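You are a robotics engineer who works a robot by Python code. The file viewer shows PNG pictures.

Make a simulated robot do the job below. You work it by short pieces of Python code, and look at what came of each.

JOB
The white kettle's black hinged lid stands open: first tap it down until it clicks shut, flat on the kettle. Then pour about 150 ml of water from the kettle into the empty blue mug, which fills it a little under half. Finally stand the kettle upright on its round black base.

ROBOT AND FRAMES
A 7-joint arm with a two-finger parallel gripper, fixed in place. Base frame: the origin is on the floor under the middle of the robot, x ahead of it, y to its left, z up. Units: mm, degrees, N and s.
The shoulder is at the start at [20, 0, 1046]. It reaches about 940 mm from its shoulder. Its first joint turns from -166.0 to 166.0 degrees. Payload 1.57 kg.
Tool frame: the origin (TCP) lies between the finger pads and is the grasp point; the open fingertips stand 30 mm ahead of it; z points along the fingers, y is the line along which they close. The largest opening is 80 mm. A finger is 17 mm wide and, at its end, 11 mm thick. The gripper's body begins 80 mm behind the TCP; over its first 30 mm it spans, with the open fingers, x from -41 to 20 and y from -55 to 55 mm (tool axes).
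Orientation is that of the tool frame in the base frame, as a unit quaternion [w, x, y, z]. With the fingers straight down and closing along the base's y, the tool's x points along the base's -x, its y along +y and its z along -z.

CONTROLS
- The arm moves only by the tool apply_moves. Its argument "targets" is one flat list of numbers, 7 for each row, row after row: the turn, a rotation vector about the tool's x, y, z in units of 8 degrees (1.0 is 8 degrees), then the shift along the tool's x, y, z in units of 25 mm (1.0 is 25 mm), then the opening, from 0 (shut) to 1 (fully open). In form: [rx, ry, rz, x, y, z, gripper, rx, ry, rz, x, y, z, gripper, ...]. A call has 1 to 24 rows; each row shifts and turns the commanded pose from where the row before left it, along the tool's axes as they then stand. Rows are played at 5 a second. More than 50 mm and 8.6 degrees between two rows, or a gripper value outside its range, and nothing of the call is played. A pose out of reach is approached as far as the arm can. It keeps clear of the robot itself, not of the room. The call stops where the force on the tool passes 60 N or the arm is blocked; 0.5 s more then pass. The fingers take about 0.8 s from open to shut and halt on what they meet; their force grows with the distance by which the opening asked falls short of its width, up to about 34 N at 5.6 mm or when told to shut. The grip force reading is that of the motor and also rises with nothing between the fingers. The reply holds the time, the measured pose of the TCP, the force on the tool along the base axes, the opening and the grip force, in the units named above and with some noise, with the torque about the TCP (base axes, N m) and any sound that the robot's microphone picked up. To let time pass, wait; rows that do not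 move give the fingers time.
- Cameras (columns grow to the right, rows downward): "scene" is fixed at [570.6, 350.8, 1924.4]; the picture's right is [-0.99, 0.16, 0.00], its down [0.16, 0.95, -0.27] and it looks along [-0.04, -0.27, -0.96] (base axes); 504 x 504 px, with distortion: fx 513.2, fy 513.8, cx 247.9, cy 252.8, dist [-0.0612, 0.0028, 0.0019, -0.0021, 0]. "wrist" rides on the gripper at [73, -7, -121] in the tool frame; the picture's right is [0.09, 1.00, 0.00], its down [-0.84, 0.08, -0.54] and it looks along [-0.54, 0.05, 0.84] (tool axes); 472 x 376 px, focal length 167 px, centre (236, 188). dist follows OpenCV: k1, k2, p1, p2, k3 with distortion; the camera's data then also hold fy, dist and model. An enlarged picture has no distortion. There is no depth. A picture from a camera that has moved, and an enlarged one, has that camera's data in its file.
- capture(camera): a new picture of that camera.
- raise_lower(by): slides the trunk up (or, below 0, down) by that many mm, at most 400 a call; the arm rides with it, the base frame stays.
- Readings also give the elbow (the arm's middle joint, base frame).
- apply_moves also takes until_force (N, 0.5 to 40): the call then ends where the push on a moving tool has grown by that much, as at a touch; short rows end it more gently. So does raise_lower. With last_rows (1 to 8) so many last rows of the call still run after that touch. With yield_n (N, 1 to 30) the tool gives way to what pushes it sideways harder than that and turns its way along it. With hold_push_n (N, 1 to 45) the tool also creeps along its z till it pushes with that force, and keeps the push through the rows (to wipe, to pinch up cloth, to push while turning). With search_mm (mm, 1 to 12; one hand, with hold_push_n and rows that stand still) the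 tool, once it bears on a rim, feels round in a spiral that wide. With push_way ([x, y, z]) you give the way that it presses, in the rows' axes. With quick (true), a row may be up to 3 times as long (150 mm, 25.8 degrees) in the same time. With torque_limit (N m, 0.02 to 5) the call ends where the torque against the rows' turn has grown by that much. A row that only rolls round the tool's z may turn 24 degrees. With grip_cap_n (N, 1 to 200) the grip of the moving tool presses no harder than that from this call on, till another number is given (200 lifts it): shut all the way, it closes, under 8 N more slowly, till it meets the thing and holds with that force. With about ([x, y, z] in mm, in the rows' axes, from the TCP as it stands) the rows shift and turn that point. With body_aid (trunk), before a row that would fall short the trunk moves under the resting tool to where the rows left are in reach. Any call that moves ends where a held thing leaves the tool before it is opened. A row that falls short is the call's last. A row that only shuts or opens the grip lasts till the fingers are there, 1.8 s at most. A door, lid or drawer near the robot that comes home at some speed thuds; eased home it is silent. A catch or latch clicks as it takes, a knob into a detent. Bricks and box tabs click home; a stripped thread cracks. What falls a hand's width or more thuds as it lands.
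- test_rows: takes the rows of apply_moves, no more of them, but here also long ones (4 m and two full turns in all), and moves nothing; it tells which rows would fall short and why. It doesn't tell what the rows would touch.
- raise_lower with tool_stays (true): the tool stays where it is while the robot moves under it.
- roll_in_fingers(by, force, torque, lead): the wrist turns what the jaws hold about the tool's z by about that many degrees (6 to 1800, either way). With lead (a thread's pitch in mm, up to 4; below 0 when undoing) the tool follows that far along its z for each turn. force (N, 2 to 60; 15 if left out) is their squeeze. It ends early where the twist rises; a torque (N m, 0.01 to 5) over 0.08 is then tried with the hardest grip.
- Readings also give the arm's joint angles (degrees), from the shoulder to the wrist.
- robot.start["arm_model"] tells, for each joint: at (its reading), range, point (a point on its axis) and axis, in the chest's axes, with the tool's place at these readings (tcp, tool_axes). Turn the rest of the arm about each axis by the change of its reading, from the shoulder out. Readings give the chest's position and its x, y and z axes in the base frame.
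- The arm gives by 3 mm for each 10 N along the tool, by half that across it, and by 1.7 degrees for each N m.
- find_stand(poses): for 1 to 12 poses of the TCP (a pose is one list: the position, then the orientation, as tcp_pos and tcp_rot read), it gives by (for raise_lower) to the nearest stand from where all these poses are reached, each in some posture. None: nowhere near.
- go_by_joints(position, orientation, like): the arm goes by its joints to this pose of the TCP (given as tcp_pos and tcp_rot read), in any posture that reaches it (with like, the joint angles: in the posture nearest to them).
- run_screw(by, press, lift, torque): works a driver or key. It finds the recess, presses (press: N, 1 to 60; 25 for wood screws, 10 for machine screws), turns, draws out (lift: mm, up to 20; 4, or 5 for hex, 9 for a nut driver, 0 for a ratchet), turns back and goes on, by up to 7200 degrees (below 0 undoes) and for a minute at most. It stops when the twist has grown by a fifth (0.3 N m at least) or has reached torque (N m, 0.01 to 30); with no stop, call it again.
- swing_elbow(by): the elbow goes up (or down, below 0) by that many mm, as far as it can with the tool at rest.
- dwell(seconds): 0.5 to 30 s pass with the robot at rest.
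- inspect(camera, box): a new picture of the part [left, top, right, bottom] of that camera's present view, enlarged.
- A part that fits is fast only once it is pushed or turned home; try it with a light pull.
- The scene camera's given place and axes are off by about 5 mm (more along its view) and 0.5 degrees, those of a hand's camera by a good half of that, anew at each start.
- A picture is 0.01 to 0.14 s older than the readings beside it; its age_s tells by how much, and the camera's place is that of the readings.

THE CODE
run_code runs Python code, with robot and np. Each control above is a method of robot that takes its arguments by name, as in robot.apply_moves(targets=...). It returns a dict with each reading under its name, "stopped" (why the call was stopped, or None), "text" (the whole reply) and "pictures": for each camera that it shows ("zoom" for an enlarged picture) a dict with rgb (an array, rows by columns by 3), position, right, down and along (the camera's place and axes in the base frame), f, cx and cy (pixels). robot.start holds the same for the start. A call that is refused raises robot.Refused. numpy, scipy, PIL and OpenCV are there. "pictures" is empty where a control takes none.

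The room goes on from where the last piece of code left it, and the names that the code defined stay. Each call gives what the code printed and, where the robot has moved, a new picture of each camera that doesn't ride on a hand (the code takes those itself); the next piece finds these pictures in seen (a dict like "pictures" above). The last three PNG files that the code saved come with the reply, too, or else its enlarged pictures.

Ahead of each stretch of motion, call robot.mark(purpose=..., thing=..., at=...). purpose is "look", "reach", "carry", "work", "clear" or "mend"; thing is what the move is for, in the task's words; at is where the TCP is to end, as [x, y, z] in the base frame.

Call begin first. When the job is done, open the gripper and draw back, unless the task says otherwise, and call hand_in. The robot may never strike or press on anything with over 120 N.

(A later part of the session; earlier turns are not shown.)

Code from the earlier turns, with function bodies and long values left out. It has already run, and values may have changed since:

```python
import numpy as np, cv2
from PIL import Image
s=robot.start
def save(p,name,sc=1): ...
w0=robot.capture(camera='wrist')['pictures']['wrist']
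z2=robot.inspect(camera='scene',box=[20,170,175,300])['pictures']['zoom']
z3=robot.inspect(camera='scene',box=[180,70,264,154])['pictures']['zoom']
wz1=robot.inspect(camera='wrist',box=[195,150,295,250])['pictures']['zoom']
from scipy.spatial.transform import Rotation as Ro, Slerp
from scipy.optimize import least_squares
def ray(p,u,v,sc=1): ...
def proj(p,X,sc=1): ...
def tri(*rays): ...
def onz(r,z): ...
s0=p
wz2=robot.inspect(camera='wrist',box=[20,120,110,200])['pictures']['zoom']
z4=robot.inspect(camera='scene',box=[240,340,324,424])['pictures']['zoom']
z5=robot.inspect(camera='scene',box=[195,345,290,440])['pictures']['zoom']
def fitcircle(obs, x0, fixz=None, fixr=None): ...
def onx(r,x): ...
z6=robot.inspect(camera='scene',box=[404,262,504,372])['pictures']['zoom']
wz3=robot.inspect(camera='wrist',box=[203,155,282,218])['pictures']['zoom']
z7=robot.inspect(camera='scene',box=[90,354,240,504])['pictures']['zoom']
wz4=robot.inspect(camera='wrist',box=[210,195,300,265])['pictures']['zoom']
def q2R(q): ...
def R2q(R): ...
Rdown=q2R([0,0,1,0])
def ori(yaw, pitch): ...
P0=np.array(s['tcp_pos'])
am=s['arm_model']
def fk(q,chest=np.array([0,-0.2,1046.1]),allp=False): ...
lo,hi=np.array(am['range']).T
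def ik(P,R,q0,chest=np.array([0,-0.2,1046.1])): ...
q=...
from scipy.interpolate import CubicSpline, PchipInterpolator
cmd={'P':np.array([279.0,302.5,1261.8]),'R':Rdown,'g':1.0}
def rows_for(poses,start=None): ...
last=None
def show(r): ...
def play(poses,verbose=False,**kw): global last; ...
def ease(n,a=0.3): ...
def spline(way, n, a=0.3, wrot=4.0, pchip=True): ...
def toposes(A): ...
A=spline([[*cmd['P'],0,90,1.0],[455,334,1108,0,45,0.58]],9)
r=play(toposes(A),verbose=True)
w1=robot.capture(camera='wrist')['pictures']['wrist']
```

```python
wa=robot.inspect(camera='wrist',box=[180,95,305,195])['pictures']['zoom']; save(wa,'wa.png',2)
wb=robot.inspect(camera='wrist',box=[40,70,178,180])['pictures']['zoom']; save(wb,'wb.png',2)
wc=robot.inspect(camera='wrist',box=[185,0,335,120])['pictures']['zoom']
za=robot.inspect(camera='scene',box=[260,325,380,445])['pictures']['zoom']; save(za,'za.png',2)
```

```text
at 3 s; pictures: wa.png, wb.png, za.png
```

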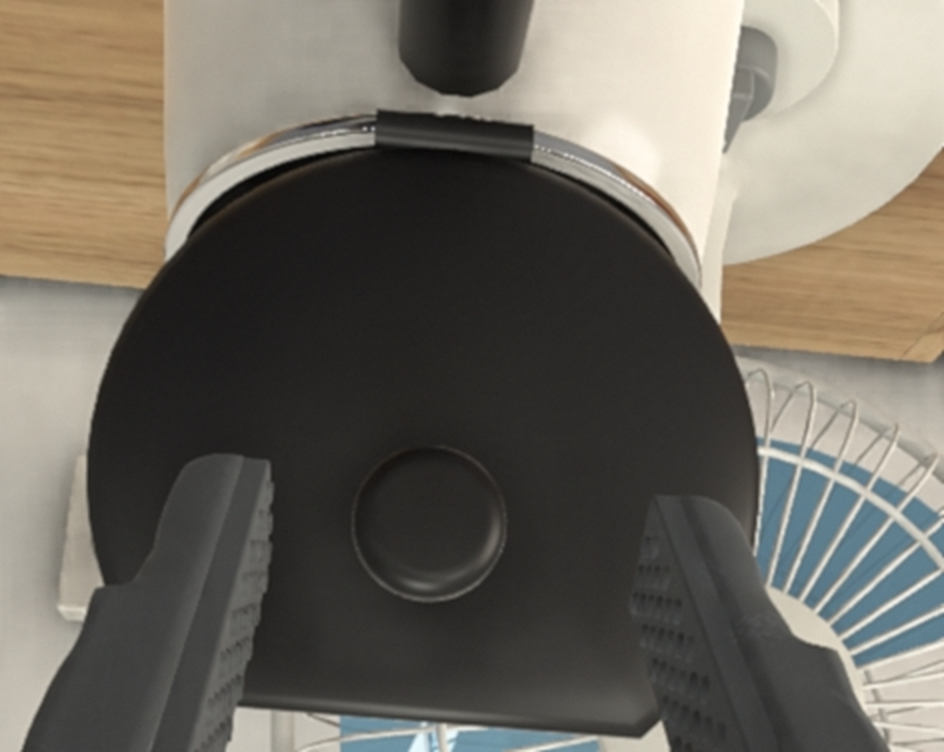

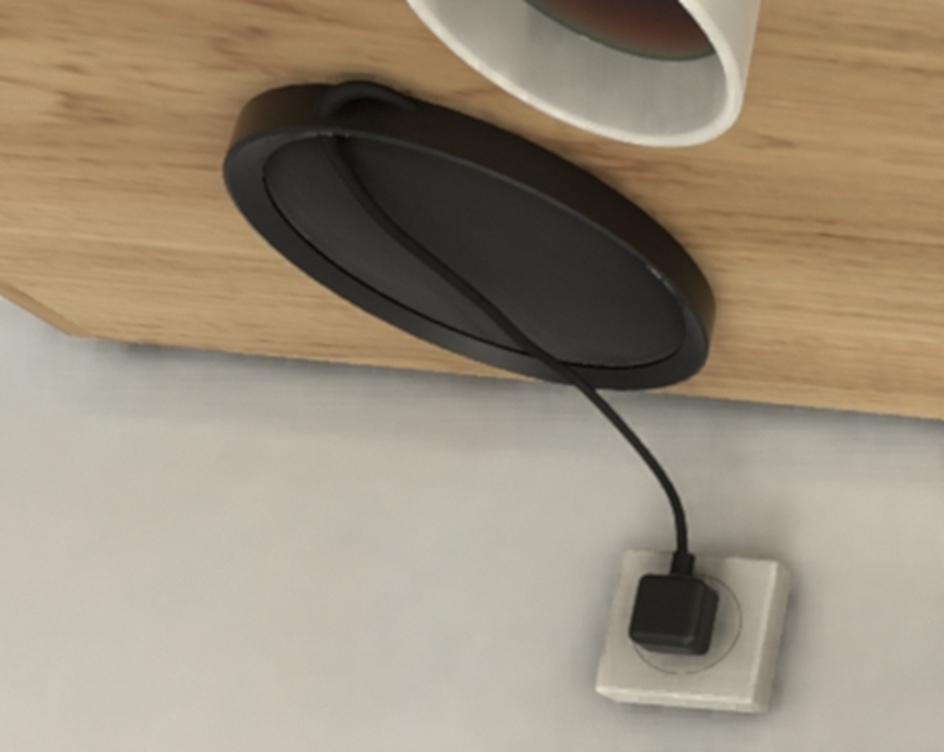

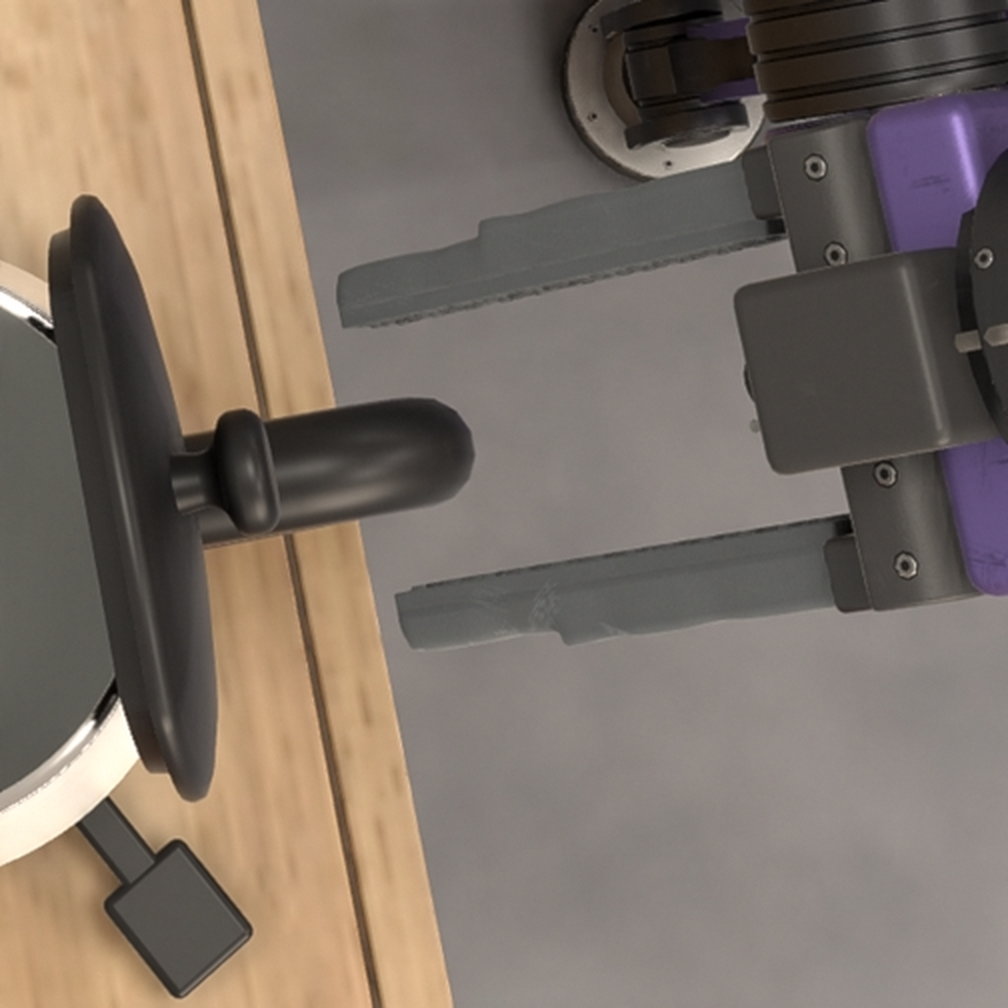

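```python
save(wc,'wc.png',2)
wd=robot.inspect(camera='wrist',box=[65,0,190,100])['pictures']['zoom']; save(wd,'wd.png',2)
zb=robot.inspect(camera='scene',box=[195,240,315,360])['pictures']['zoom']; save(zb,'zb.png',2)
```

```text
at 3 s; pictures: wc.png, wd.png, zb.png
```

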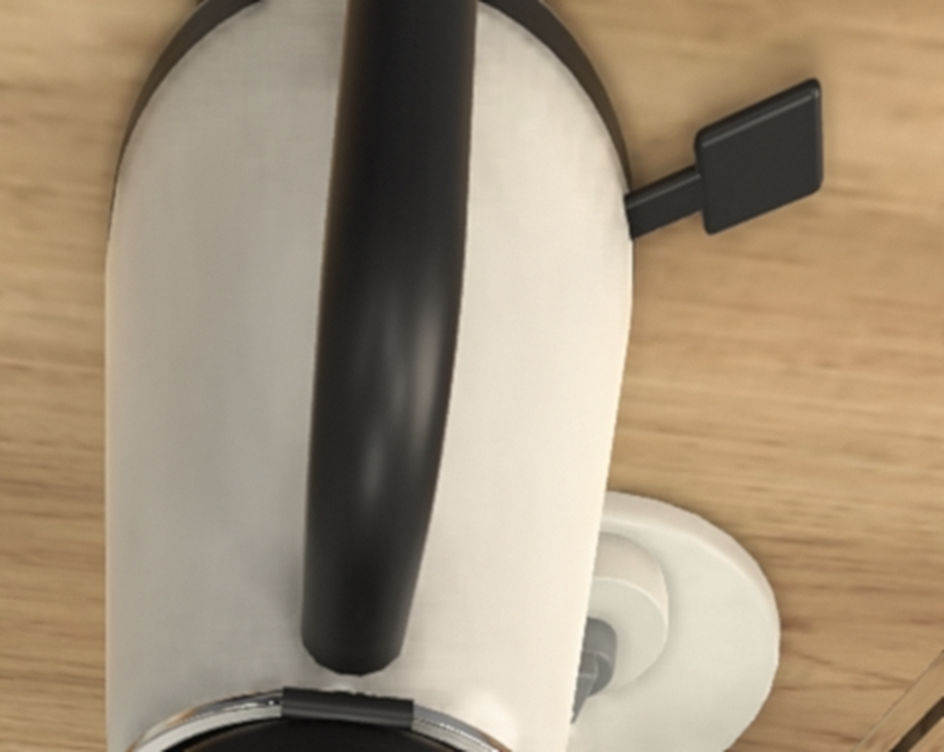

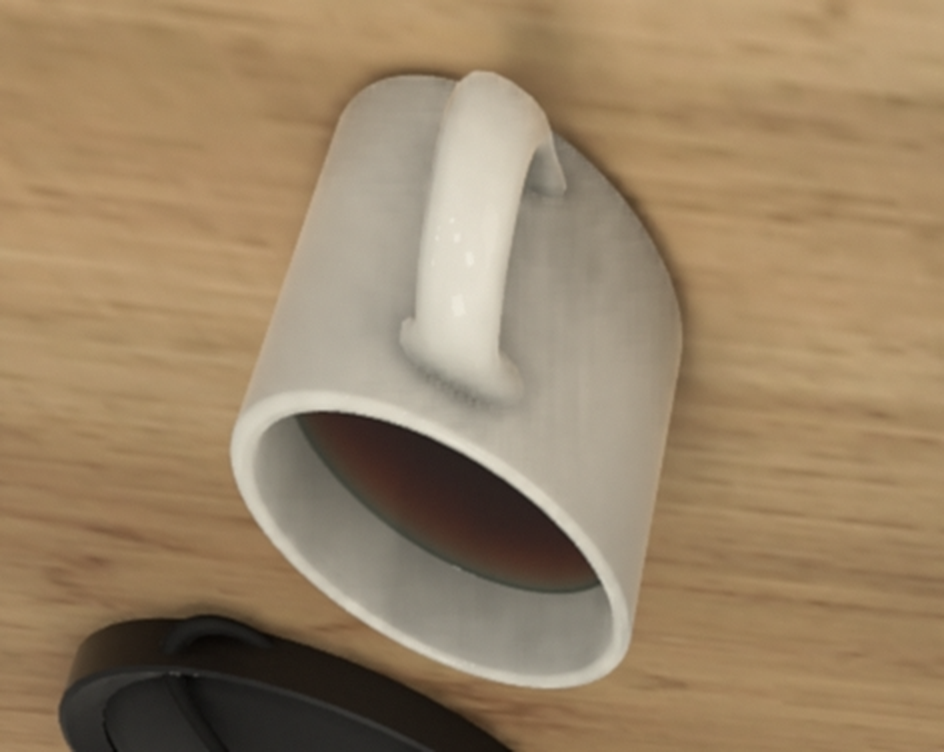

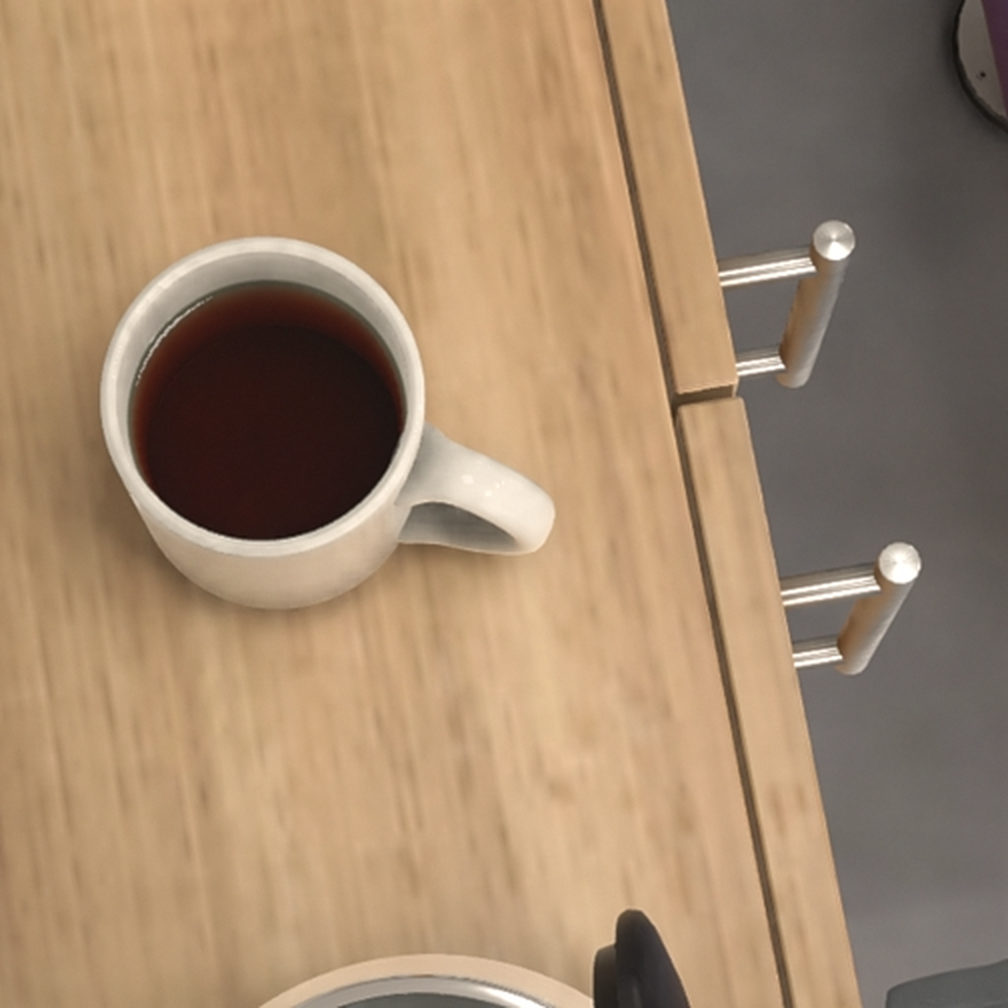

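```python
T0=(np.array([279.2,302.4,1261.7]),Rdown); T1=(np.array([454.9,334.3,1108.2]),ori(-0.05,45))
def tag(ps,T):
    for p_ in ps: p_['T']=T
tag([w0,wz1,wz2,wz3,wz4],T0); tag([w1,wa,wb,wc,wd],T1)
cal=np.zeros(12)
def corr(p,c=None):
    c=cal if c is None else c
    q=dict(p)
    if 'T' in p:
        R=p['T'][1]; dR=Ro.from_rotvec(R.apply(np.radians(c[9:12]))); dP=R.apply(c[6:9])
    else: dR=Ro.from_rotvec(np.radians(c[3:6])); dP=c[0:3]
    q['position']=p['position']+dP
    for k in('right','down','along'): q[k]=dR.apply(np.array(p[k]))
    return q
pts={'switch':[(za,179,917),(wc,762,162),(wz3,731,294)],
 'knob':[(za,246,470),(wa,429,523),(wz1,444,531)],
 'hinge':[(wa,455,136),(wz3,446,595)],
 'lidc':[(wa,645,735),(wz1,562,651)],
 'corner':[(z3,789,317),(wz2,262,205)],
 'backcorner':[(s0,115,251),(wb,75,336)]}
circ={'blue':[(z3,u,v) for u,v in [(500,193),(291,380),(699,365),(400,215),(600,217),(325,278),(671,280)]]+[(wz2,u,v) for u,v in [(153,436),(170,403),(400,582),(360,591),(270,572),(190,508)]],
 'white':[(zb,u,v) for u,v in [(263,237),(101,395),(425,395),(148,284),(378,284),(263,554)]]+[(wd,u,v) for u,v in [(231,455),(550,688),(625,655),(300,572),(420,657),(310,391),(480,447),(590,540)]],
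 'base':[(z2,u,v) for u,v in [(640,254),(378,520),(500,297),(420,380),(780,292),(860,378),(886,480),(620,733),(750,700),(850,603),(450,680)]]+[(wb,u,v) for u,v in [(223,170),(300,272),(400,333),(500,370),(640,390),(709,355),(330,129),(450,158),(600,229),(680,298)]]}
# fingertip corners: (pic,T,sidex,sidey,width,u,v)
fing=[(z6,T0,-1,-1,80,377,323),(z6,T0,-1,1,80,528,864),(za,T1,-1,-1,48.1,343,328),(za,T1,-1,1,48.1,395,594),
 (wa,T1,1,-1,48.1,270,460),(wa,T1,1,1,48.1,655,495),(wz1,T0,1,-1,80,124,38),(wz1,T0,1,1,80,757,94),(wz1,T0,-1,-1,80,129,148),(wz1,T0,-1,1,80,727,204)]
def BA():
    global cal
    X0=[tri(*[ray(p_,u,v,2) for p_,u,v in o])[0] for o in pts.values()]
    init={'blue':[522,-306,890,40],'white':[560,130,890,40],'base':[807,-52,815,90]}
    C0=[init[k] for k in circ]
    x0=np.r_[np.zeros(12),7.5,0.8,np.ravel(X0),np.ravel(C0)]
    def perp(r,X):
        o,d=r; e=X-o; return e-d*(e@d)
    def res(x):
        c=x[:12]; out=list(c/np.array([4,4,7,.4,.4,.4,2.5,2.5,3.5,.25,.25,.25])); out+=[(x[12]-7.5)/1,(x[13]-.8)/1]
        cache={}
        def cr(p_,u,v):
            if id(p_) not in cache: cache[id(p_)]=corr(p_,c)
            return ray(cache[id(p_)],u,v,2)
        i=14
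        for k,o in pts.items():
            for p_,u,v in o: out+=list(perp(cr(p_,u,v),x[i:i+3])/(2 if k=='backcorner' else 0.7))
            i+=3
        for o in circ.values():
            q=x[i:i+4]; i+=4
            for p_,u,v in o:
                oo,d=cr(p_,u,v); P=oo+d*(q[2]-oo[2])/d[2]; n=np.r_[P[:2]-q[:2],0]; rr=np.linalg.norm(n); n/=rr
                out.append((rr-q[3])*abs(d[2])/np.hypot(d[2],d@n)/0.9)
        for p_,T,sx,sy,w,u,v in fing:
            out+=list(perp(cr(p_,u,v),T[0]+T[1].apply([sx*x[12],sy*(w/2+x[13]),30]))/0.8)
        return np.array(out)
    r=least_squares(res,x0); x=r.x; cal=x[:12].copy(); sd=np.sqrt(np.diag(np.linalg.inv(r.jac.T@r.jac)))
    print('cost',r.cost,'cal',cal.round(2),x[12:14].round(2)); i=14; out={}
    for k in pts: print(k,x[i:i+3].round(1),sd[i:i+3].round(1)); out[k]=x[i:i+3]; i+=3
    for k in circ: print(k,x[i:i+4].round(1),sd[i:i+4].round(1)); out[k]=x[i:i+4]; i+=4
    print('finger res',r.fun[-3*len(fing):].reshape(-1,3).round(1).tolist())
    return out
G=BA()
def cray(p_,u,v): return ray(corr(p_),u,v,2)
zr=G['hinge'][2]-3
print('kettle rim',fitcircle([cray(z5,u,v) for u,v in [(540,119),(400,146),(280,235),(680,147),(740,185),(540,857),(400,828),(300,760),(700,818),(800,738)]],[580,340,zr,70],fixz=zr),'spout',onz(cray(z5,55,565),zr),'handle end',onz(cray(z4,919,470),zr-45))
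print('plug',tri(cray(z2,245,585),cray(wb,662,612)))
```

```text
cost 18.67967285011462 cal [ 0.05 -2.17  0.62 -0.35 -0.24 -0.37 -2.29 -3.97 -0.07  0.15 -0.01 -0.1 ] [8.64 0.81]
switch [520.8 428.8 821.2] [1.3 1.  2.5]
knob [ 503.9  331.9 1073.2] [0.8 0.5 0.9]
hinge [514.1 332.  997.2] [3.2 0.7 2.9]
lidc [ 529.1  373.  1099. ] [2.  0.8 1. ]
corner [ 456.4 -377.6  795.3] [1.8 4.8 5.8]
backcorner [ 935.3 -377.9  796.3] [4.2 4.6 4.4]
blue [ 524.3 -314.2  891.    39.8] [1.8 3.7 4.4 0.5]
white [582.  120.8 892.8  39.9] [1.3 1.1 1.5 0.3]
base [809.  -63.  820.3  89.7] [2.2 1.8 2.3 0.4]
finger res [[-0.2, 0.5, 0.0], [-0.3, -0.0, 0.1], [0.2, -0.1, -0.0], [0.2, -0.3, -0.0], [0.7, -0.6, 1.8], [0.8, -0.4, 1.7], [-1.4, -0.0, -0.6], [-1.5, 0.2, -0.5], [0.4, -0.1, 0.2], [-0.5, 0.2, -0.2]]
kettle rim (array([576.1, 332.4, 994.2,  59.5]), np.float64(0.18)) spout [657.8 332.  994.2] handle end [443.1 334.2 949.2]
plug (array([905.7,  -9.4, 939.2]), [1.4, 1.4])
at 3 s; pictures: none, as the robot has not moved
```

```python
H=np.array([515,332,997.])
zt=ori(0,45).apply([0,0,1])
def lidtcp(al,r=82):
    a=np.radians(al); n=6+8.5*abs(np.sin(a-np.pi/4))
    return H+r*np.array([np.cos(a),0,np.sin(a)])+n*np.array([-np.sin(a),0,np.cos(a)])-30*zt
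way=[[*cmd['P'],0,45,0.58]]+[[*lidtcp(a),0,45,0.58] for a in (85,72,60,48,36,24,12)]
A=spline(way,13,a=0.2,pchip=False)
robot.mark(purpose='work',thing="tap the kettle's lid down until it clicks shut",at=[float(v) for v in lidtcp(0).round(0)])
r=play(toposes(A),verbose=True)
Pa=cmd['P'].copy(); Pb=lidtcp(0)+[0,0,-10]
r=play([(Pa+(Pb-Pa)*k/9,ori(0,45),0.58) for k in range(1,10)],until_force=14,verbose=True)
w2=robot.capture(camera='wrist')['pictures']['wrist']; save(w2,'w2.png',2)
zc=robot.inspect(camera='scene',box=[185,325,325,465])['pictures']['zoom']; save(zc,'zc.png',2)
```

```text
clock: 5.6
tcp_pos: [571.7, 332.4, 1045.7]
tcp_rot: [0.383, 0.001, 0.924, -0.001]
contact_force: [-0.3, -1.1, -0.2]
moment: [-0.02, -0.04, 0.04]
grip_width: 48.1
gripper_force: 0.1
joint angles: [-34.4, 26.9, 7.8, 93.5, -58.2, 37.1, 81.7]
elbow: [177.9, 113.9, 1351.7]
joints allow a turn about the tool's z of: [180.0, -260.0]
trunk travel left (down, up): [-61.0, 54.0]
chest position: [-0.0, -0.2, 1045.8]
chest axes: [[1.0, 0.0, 0.0], [0.0, 1.0, 0.0001], [0.0, -0.0001, 1.0]]
heard: click
t 5.6 P [571.7, 332.4, 1045.7] yaw -0.1 pitch 45.0 roll -0.1 F [-0.3, -1.1, -0.2] M [-0.02, -0.04, 0.04] w 48.1 0.1 q [-34.4, 26.9, 7.8, 93.5, -58.2, 37.1, 81.7] stop None
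clock: 8.0
tcp_pos: [575.2, 330.6, 1032.1]
tcp_rot: [0.387, 0.001, 0.922, 0.0]
contact_force: [0.3, 0.2, 3.0]
moment: [-0.1, -0.03, 0.03]
grip_width: 45.4
gripper_force: 0.5
joint angles: [-35.4, 28.0, 6.2, 94.5, -60.8, 35.2, 84.8]
elbow: [181.7, 117.4, 1345.7]
joints allow a turn about the tool's z of: [180.0, -260.0]
trunk travel left (down, up): [-61.0, 54.0]
chest position: [-0.1, -0.3, 1045.6]
chest axes: [[1.0, 0.0, 0.0001], [0.0, 1.0, 0.0001], [-0.0001, -0.0001, 1.0]]
stopped in row 9: the force on the tool changed by as much as was asked; the commanded pose now lies on the row's line, as far along as the tool got
t 8.0 P [575.2, 330.6, 1032.1] yaw -0.1 pitch 44.5 roll 0.0 F [0.3, 0.2, 3.0] M [-0.1, -0.03, 0.03] w 45.4 0.5 q [-35.4, 28.0, 6.2, 94.5, -60.8, 35.2, 84.8] stop stopped in row 9: the force on the tool changed by as much as was asked; the commanded pose now lies on the row's line, as far along as the tool got
at 8 s; pictures: scene, w2.png, zc.png
```

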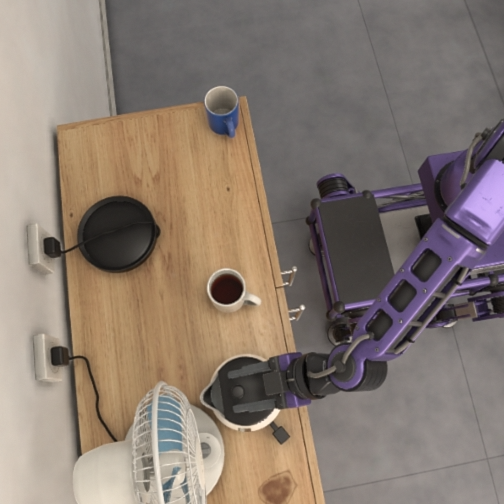

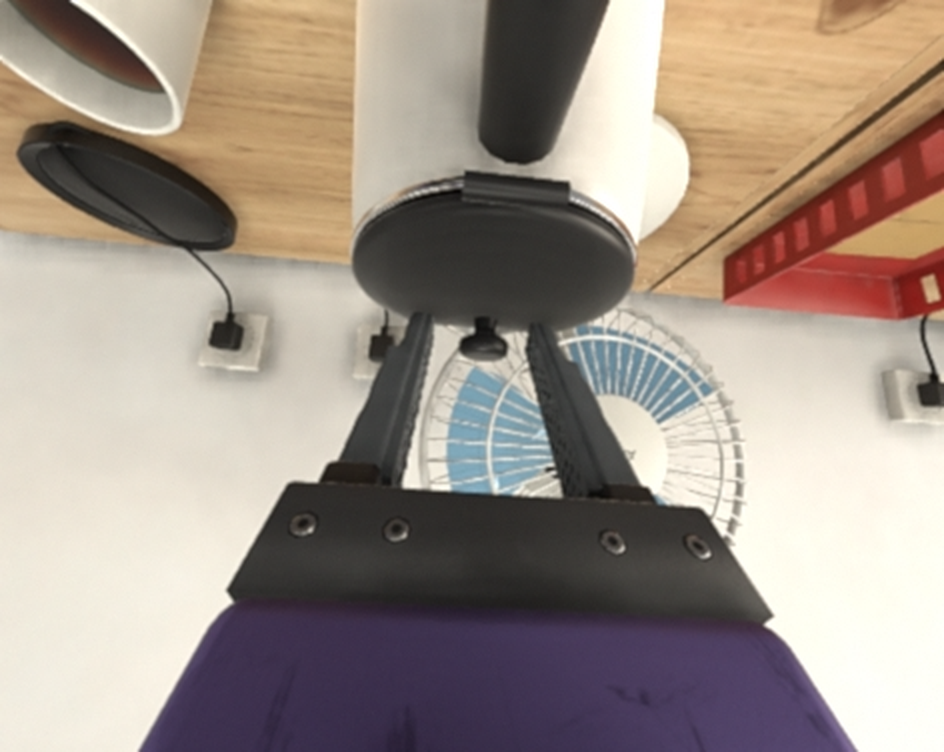

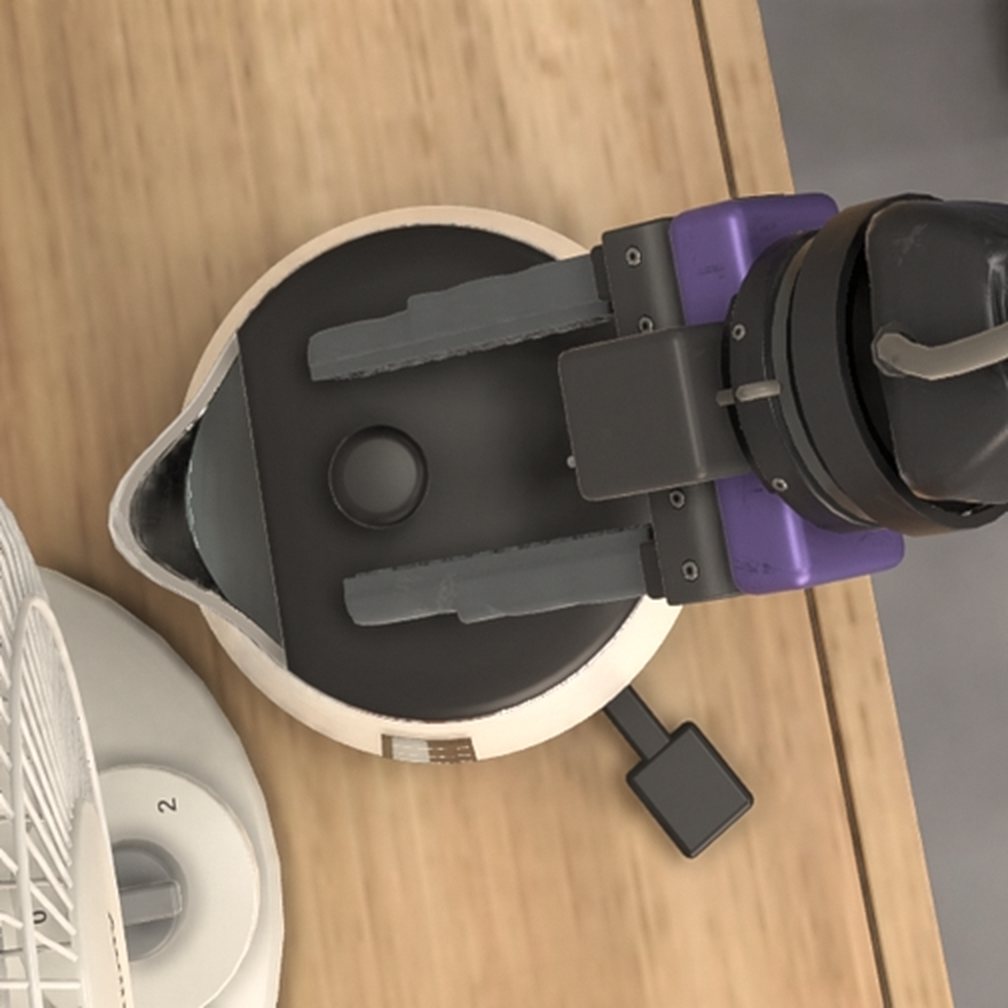

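```python
T2=(np.array(last['tcp_pos']),q2R(last['tcp_rot']))
we=robot.inspect(camera='wrist',box=[0,45,130,149])['pictures']['zoom']; save(we,'we.png',2)
wf=robot.inspect(camera='wrist',box=[165,60,328,190])['pictures']['zoom']; save(wf,'wf.png',2)
tag([w2,we,wf],T2)
print('handle edges',[onz(cray(z4,u,v),z) for u,v,z in [(650,419,968),(676,582,968),(780,398,955),(806,561,955),(510,444,972),(535,605,972)]])
def edges(p,v,u0):
    g=p['rgb'][v].astype(float).mean(1); out=[]
    for sgn in(-1,1):
        u=u0
        while g[u]<95 or abs(u-u0)<14: u+=sgn
        seg=np.arange(u-3,u+4); d=np.abs(np.gradient(g)[seg]); d=np.maximum(d-0.3*d.max(),0); out.append((seg*d).sum()/d.sum())
    return out
def prof(p,vs,uc,W):
    out=[]; q=corr(p)
    for v in vs:
        a,b=edges(p,v,int(uc(v)))
        o,d1=ray(q,a,v); _,d2=ray(q,b,v)
        d1/=d1@q['along']; d2/=d2@q['along']; t=W/(d2[1]-d1[1]); out.append(o+t*(d1+d2)/2)
    return np.array(out)
W=np.linalg.norm(onz(cray(z4,650,419),968)-onz(cray(z4,676,582),968)); print(W)
pa=prof(wz3,range(62,275,6),lambda v:np.interp(v,[60,160,275],[230,233,222]),W)
pb=prof(wc,range(2,318,8),lambda v:np.interp(v,[0,170,320],[206,194,177]),W)
pc=prof(w2,range(1,64,4),lambda v:np.interp(v,[0,65],[274,260]),W)
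im=np.full((900,900,3),255,np.uint8)
def XY(x,z): return (int((x-400)*4),int((1020-z)*4))
for x in range(400,625,20): cv2.line(im,XY(x,795),XY(x,1020),(220,220,220)); cv2.putText(im,str(x),XY(x,800),0,.4,(0,0,0))
for z in range(800,1020,20): cv2.line(im,XY(400,z),XY(625,z),(220,220,220)); cv2.putText(im,str(z),XY(401,z),0,.4,(0,0,0))
for P_,c in((pa,(255,0,0)),(pb,(0,0,255)),(pc,(0,160,0))):
    for X in P_: cv2.circle(im,XY(X[0],X[2]),3,c,-1)
    print(P_[:,1].mean())
for r_ in (cray(wz3,458,88),cray(z4,919,470),cray(wz3,444,577),cray(wc,354,675),cray(w2,515,164),cray(wz3,415,240)):
    a=onz(r_,1020);b=onz(r_,795); cv2.line(im,XY(a[0],a[2]),XY(b[0],b[2]),(0,0,0))
cv2.line(im,XY(576-59.5,994),XY(576-78,815),(200,120,0),2)
Image.fromarray(im).save('prof.png')
```

```text
handle edges [array([484.6, 320.1, 968. ]), array([485.4, 344.4, 968. ]), array([462.9, 320. , 955. ]), array([463.9, 344.7, 955. ]), array([506.7, 320.2, 972. ]), array([507.4, 344.2, 972. ])]
24.313165157996146
332.3751644343884
332.1448279960544
333.11960943289216
at 8 s; pictures: we.png, wf.png, prof.png
```

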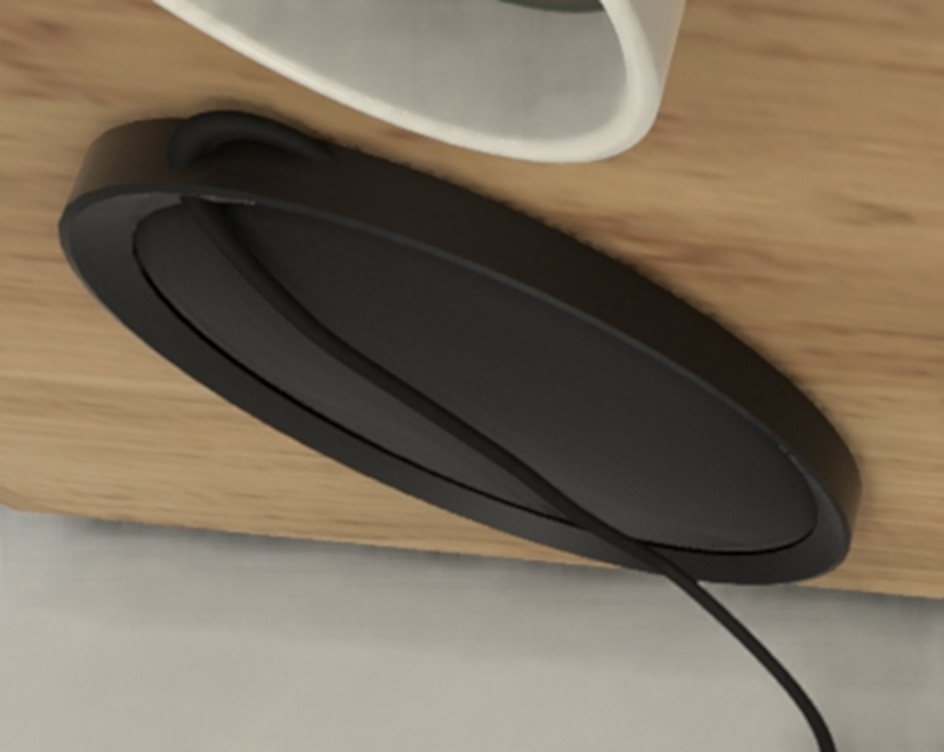

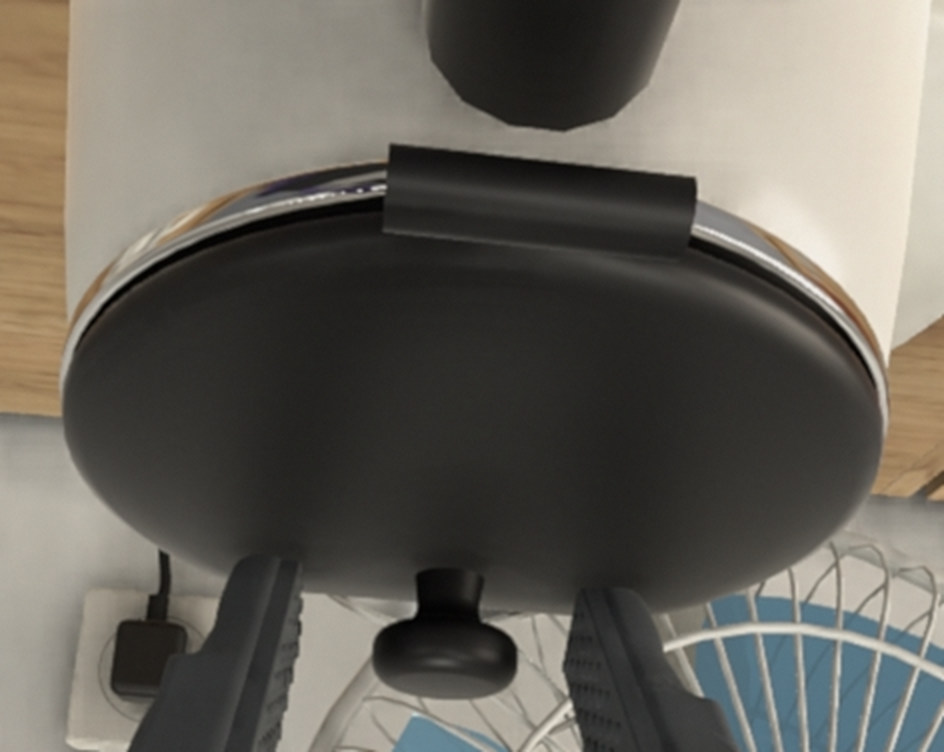

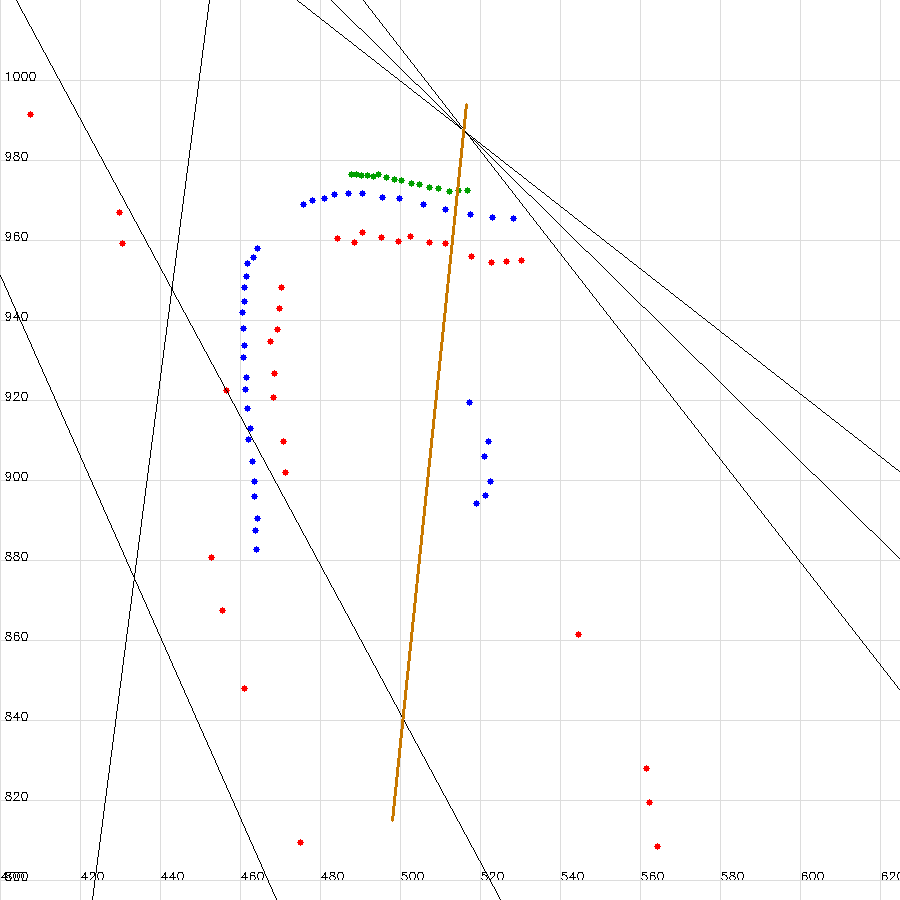

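```python
cmd.update(P=np.array([575.3,332,1031.5]),R=ori(0,45))
way=[[*cmd['P'],0,45,0.58],[556,332,1048,0,45,0.6],[505,332,1047,0,45,0.68],[464,332,1015,0,45,0.72],[453,332,965,0,45,0.72],[460,332,931,0,45,0.72]]
A=spline(way,12,pchip=False)
print(A.round(0)[:,:3].tolist()); print(robot.test_rows(targets=rows_for(toposes(A)))['text'])
robot.mark(purpose='reach',thing="the white kettle's handle",at=[479,332,912])
r=play(toposes(A),verbose=True)
T3=(np.array(r['tcp_pos']),q2R(r['tcp_rot']))
w3=robot.capture(camera='wrist')['pictures']['wrist']; save(w3,'w3.png',2)
zd=robot.inspect(camera='scene',box=[185,325,325,465])['pictures']['zoom']; save(zd,'zd.png',2)
tag([w3],T3)
```

```text
[[572.0, 332.0, 1035.0], [561.0, 332.0, 1045.0], [543.0, 332.0, 1052.0], [520.0, 332.0, 1051.0], [497.0, 332.0, 1044.0], [477.0, 332.0, 1031.0], [463.0, 332.0, 1013.0], [455.0, 332.0, 992.0], [453.0, 332.0, 969.0], [455.0, 332.0, 949.0], [459.0, 332.0, 936.0], [460.0, 332.0, 931.0]]
every row is in reach
clock: 10.9
tcp_pos: [457.9, 331.3, 929.5]
tcp_rot: [0.383, 0.0, 0.924, 0.002]
contact_force: [0.2, 0.4, -1.3]
moment: [0.01, 0.01, 0.0]
grip_width: 58.4
gripper_force: 0.0
joint angles: [-48.1, 27.2, 2.1, 116.4, -84.9, 33.5, 123.4]
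elbow: [149.1, 146.6, 1346.7]
joints allow a turn about the tool's z of: [50.0, -290.0]
trunk travel left (down, up): [-61.0, 54.0]
chest position: [-0.0, -0.2, 1045.8]
chest axes: [[1.0, 0.0, 0.0], [0.0, 1.0, 0.0], [0.0, 0.0, 1.0]]
t 10.9 P [457.9, 331.3, 929.5] yaw 0.1 pitch 45.0 roll 0.2 F [0.2, 0.4, -1.3] M [0.01, 0.01, 0.0] w 58.4 0.0 q [-48.1, 27.2, 2.1, 116.4, -84.9, 33.5, 123.4] stop None
at 11 s; pictures: scene, w3.png, zd.png
```

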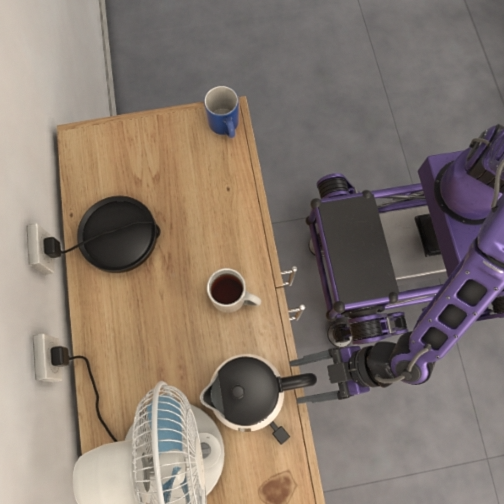

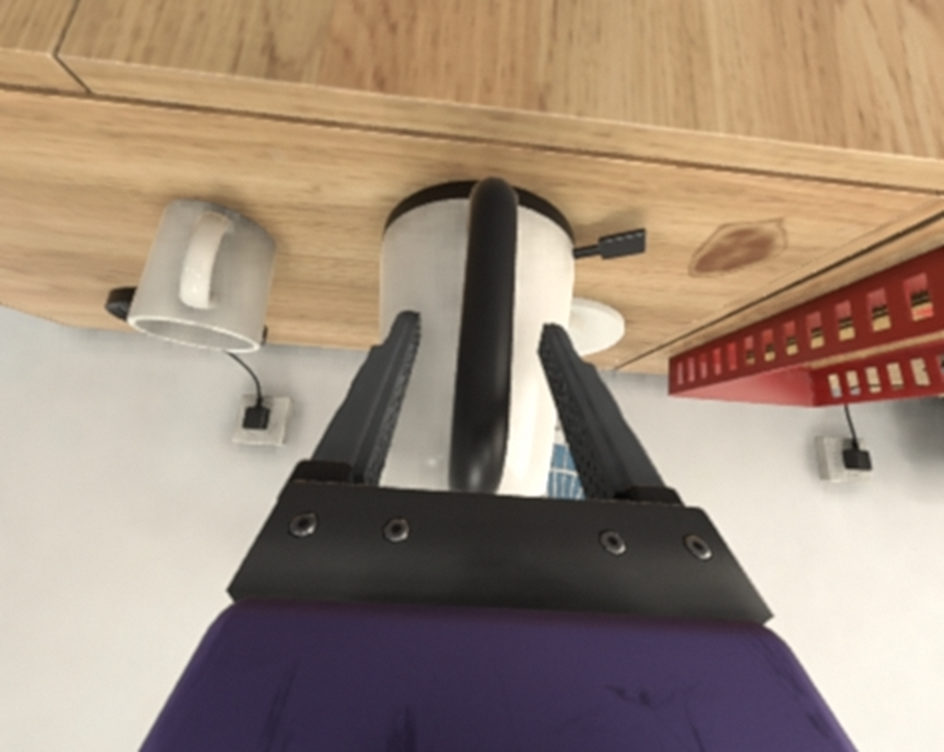

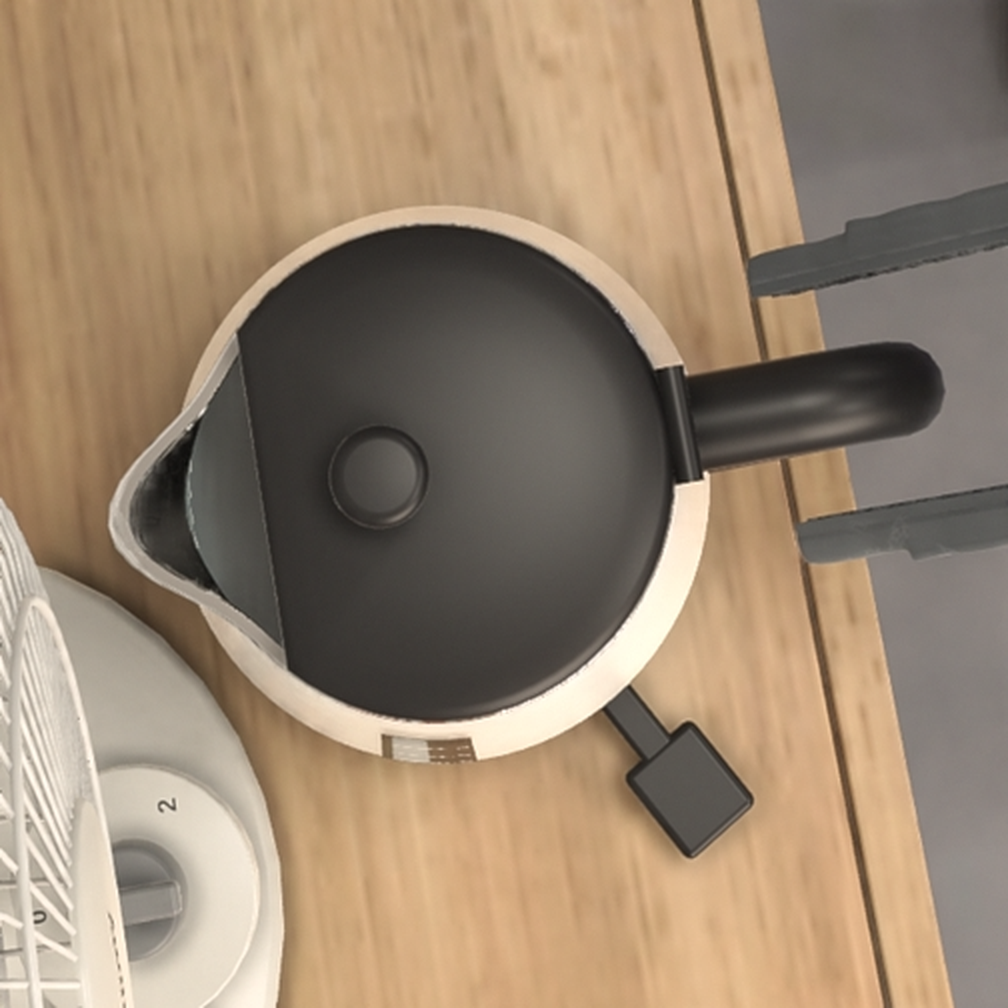

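```python
cmd.update(P=np.array([458.0,331.4,929.6]),R=ori(0,45))
wg=robot.inspect(camera='wrist',box=[180,80,330,200])['pictures']['zoom']; save(wg,'wg.png',2)
wh=robot.inspect(camera='wrist',box=[20,90,190,226])['pictures']['zoom']; save(wh,'wh.png',2)
wi=robot.inspect(camera='wrist',box=[165,135,315,255])['pictures']['zoom']
tag([wg,wh,wi],T3)
def edges2(p,v,ua,ub,hw=7):
    g=cv2.GaussianBlur(p['rgb'].astype(float),(1,5),0)[v]; D=np.linalg.norm(np.gradient(g,axis=0),axis=1); out=[]
    for u in(ua,ub):
        seg=np.arange(int(u)-hw,int(u)+hw+1); k=seg[np.argmax(D[seg])]; seg=np.arange(k-2,k+3); out.append((seg*D[seg]**2).sum()/(D[seg]**2).sum())
    return out
q=corr(wg)
for z in (815,830,850,870):
    rr=78-(z-815)*18.5/180
    o=q['position']; D=576-o[0]; xs=576-rr*rr/D; ys=rr*np.sqrt(1-(rr/D)**2); res=[]
    for sg in(-1,1):
        u,v=proj(q,[xs,332+sg*ys,z])[0]; v=int(round(v))
        if v>370: continue
        u=edges2(wg,v,u,u)[0]; o,d=ray(q,u,v); n=np.array([-d[1],d[0]])/np.hypot(d[0],d[1]); res.append(round(float((o[:2]-[576,332.3])@n),1))
    print(z,round(rr,1),res)
for pic in (wg,wi):
    q=corr(pic)
    for z in range(860,965,10):
        (ua,va),(ub,vb)=proj(q,[[455,320.6,z],[455,344,z]]); v=int((va+vb)/2)
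        if not 3<v<372: continue
        a,b=edges2(pic,v,ua,ub); o,d1=ray(q,a,v); _,d2=ray(q,b,v); d1/=d1@q['along']; d2/=d2@q['along']; t=23.4/(d2[1]-d1[1]); print((o+t*(d1+d2)/2).round(1))
```

```text
815 78.0 [-77.4, 76.8]
830 76.5 [-77.3, 77.3]
850 74.4 [-75.3, 75.1]
870 72.3 [-72.9, 69.7]
[465.3 333.9 851.4]
[464.3 334.  863.1]
[462.1 333.5 875.1]
[461.1 333.4 886.4]
[460.4 333.3 897.2]
[459.5 333.1 907.9]
[457.9 332.9 919. ]
[457.5 332.9 929.1]
[457.6 332.9 939.4]
[461.2 333.4 886.2]
[460.3 333.3 897.3]
[459.5 333.1 908. ]
[457.9 332.9 918.7]
[457.5 332.8 929.2]
[457.7 332.9 939.2]
[457.2 332.8 949.5]
[458.9 332.9 959.6]
at 11 s; pictures: wg.png, wh.png
```

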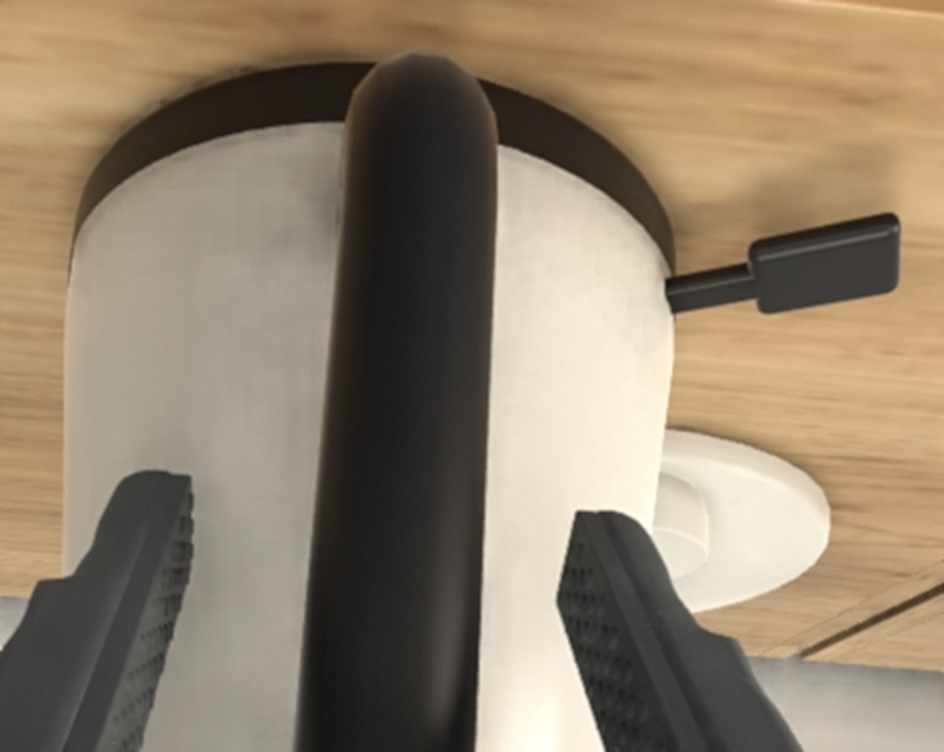

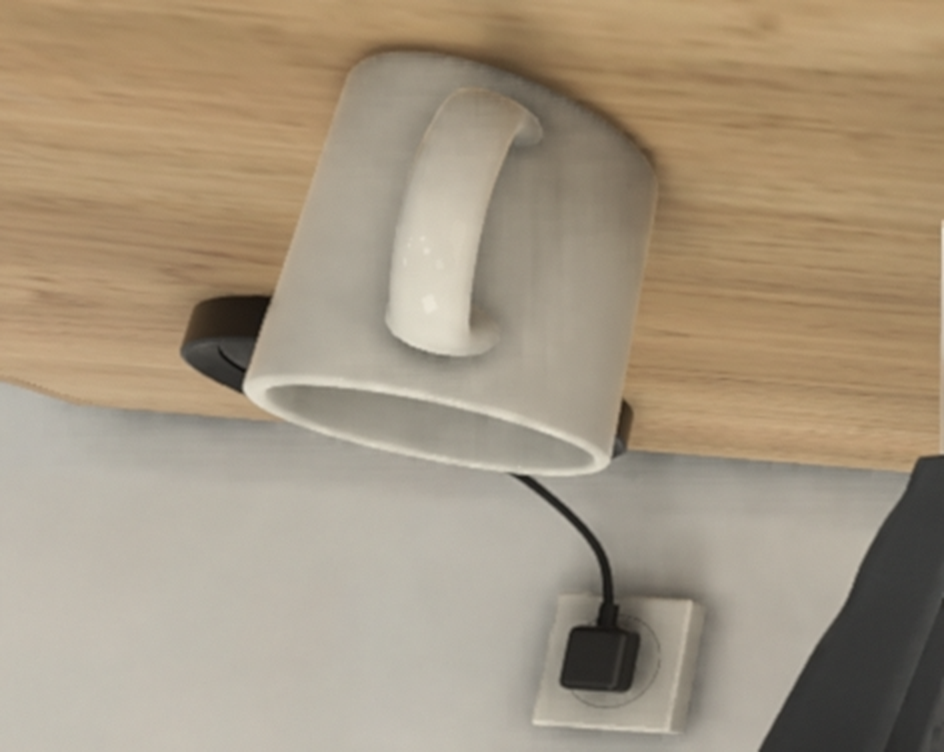

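```python
robot.mark(purpose='reach',thing="the white kettle's handle",at=[478,332.6,910])
A=spline([[*cmd['P'],0,45,0.72],[478,332.6,910,0,45,0.45]],4)
r=play(toposes(A)+[(A[-1,:3],ori(0,45),0.0)]*2,verbose=True)
TG=(np.array(r['tcp_pos']),q2R(r['tcp_rot']))
wg0=robot.inspect(camera='wrist',box=[150,85,350,245])['pictures']['zoom']; save(wg0,'wg0.png',2); tag([wg0],TG)
zg0=robot.inspect(camera='scene',box=[185,315,345,475])['pictures']['zoom']; save(zg0,'zg0.png',2)
if 18<r['grip_width']<27 and np.linalg.norm(r['contact_force'])<8:
    robot.mark(purpose='carry',thing="the white kettle",at=[474,332,945])
    A=spline([[*cmd['P'],0,45,0],[474,332,945,0,43.5,0]],6)
    r=play(toposes(A),verbose=True)
    T4=(np.array(r['tcp_pos']),q2R(r['tcp_rot']))
    wg1=robot.inspect(camera='wrist',box=[150,85,350,245])['pictures']['zoom']; save(wg1,'wg1.png',2); tag([wg1],T4)
```

```text
clock: 12.7
tcp_pos: [478.4, 332.6, 911.4]
tcp_rot: [0.382, -0.001, 0.924, 0.002]
contact_force: [0.1, 0.1, -0.1]
mean force: [0.19, 0.47, -0.44]
moment: [-0.18, 0.27, -0.06]
grip_width: 22.8
gripper_force: 34.0
joint angles: [-47.1, 31.0, 1.0, 113.9, -88.0, 31.9, 125.5]
elbow: [166.9, 156.7, 1335.2]
joints allow a turn about the tool's z of: [40.0, -290.0]
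trunk travel left (down, up): [-61.0, 54.0]
chest position: [-0.0, -0.2, 1045.8]
chest axes: [[1.0, 0.0, 0.0], [0.0, 1.0, 0.0], [0.0, 0.0, 1.0]]
t 12.7 P [478.4, 332.6, 911.4] yaw 0.2 pitch 45.1 roll 0.2 F [0.1, 0.1, -0.1] M [-0.18, 0.27, -0.06] w 22.8 34.0 q [-47.1, 31.0, 1.0, 113.9, -88.0, 31.9, 125.5] stop None
clock: 14.3
tcp_pos: [474.9, 332.9, 942.1]
tcp_rot: [0.382, 0.0, 0.924, 0.0]
contact_force: [-1.1, -0.9, -13.8]
moment: [-0.02, 1.03, 0.0]
grip_width: 22.8
gripper_force: 33.8
joint angles: [-46.4, 27.0, 2.4, 113.6, -81.3, 33.3, 117.7]
elbow: [153.1, 142.9, 1349.0]
joints allow a turn about the tool's z of: [50.0, -290.0]
trunk travel left (down, up): [-61.0, 54.0]
chest position: [1.0, 0.2, 1045.2]
chest axes: [[1.0, 0.0, -0.0008], [0.0, 1.0, -0.0006], [0.0008, 0.0006, 1.0]]
t 14.3 P [474.9, 332.9, 942.1] yaw -0.0 pitch 45.1 roll 0.0 F [-1.1, -0.9, -13.8] M [-0.02, 1.03, 0.0] w 22.8 33.8 q [-46.4, 27.0, 2.4, 113.6, -81.3, 33.3, 117.7] stop None
at 14 s; pictures: scene, wg0.png, zg0.png, wg1.png
```

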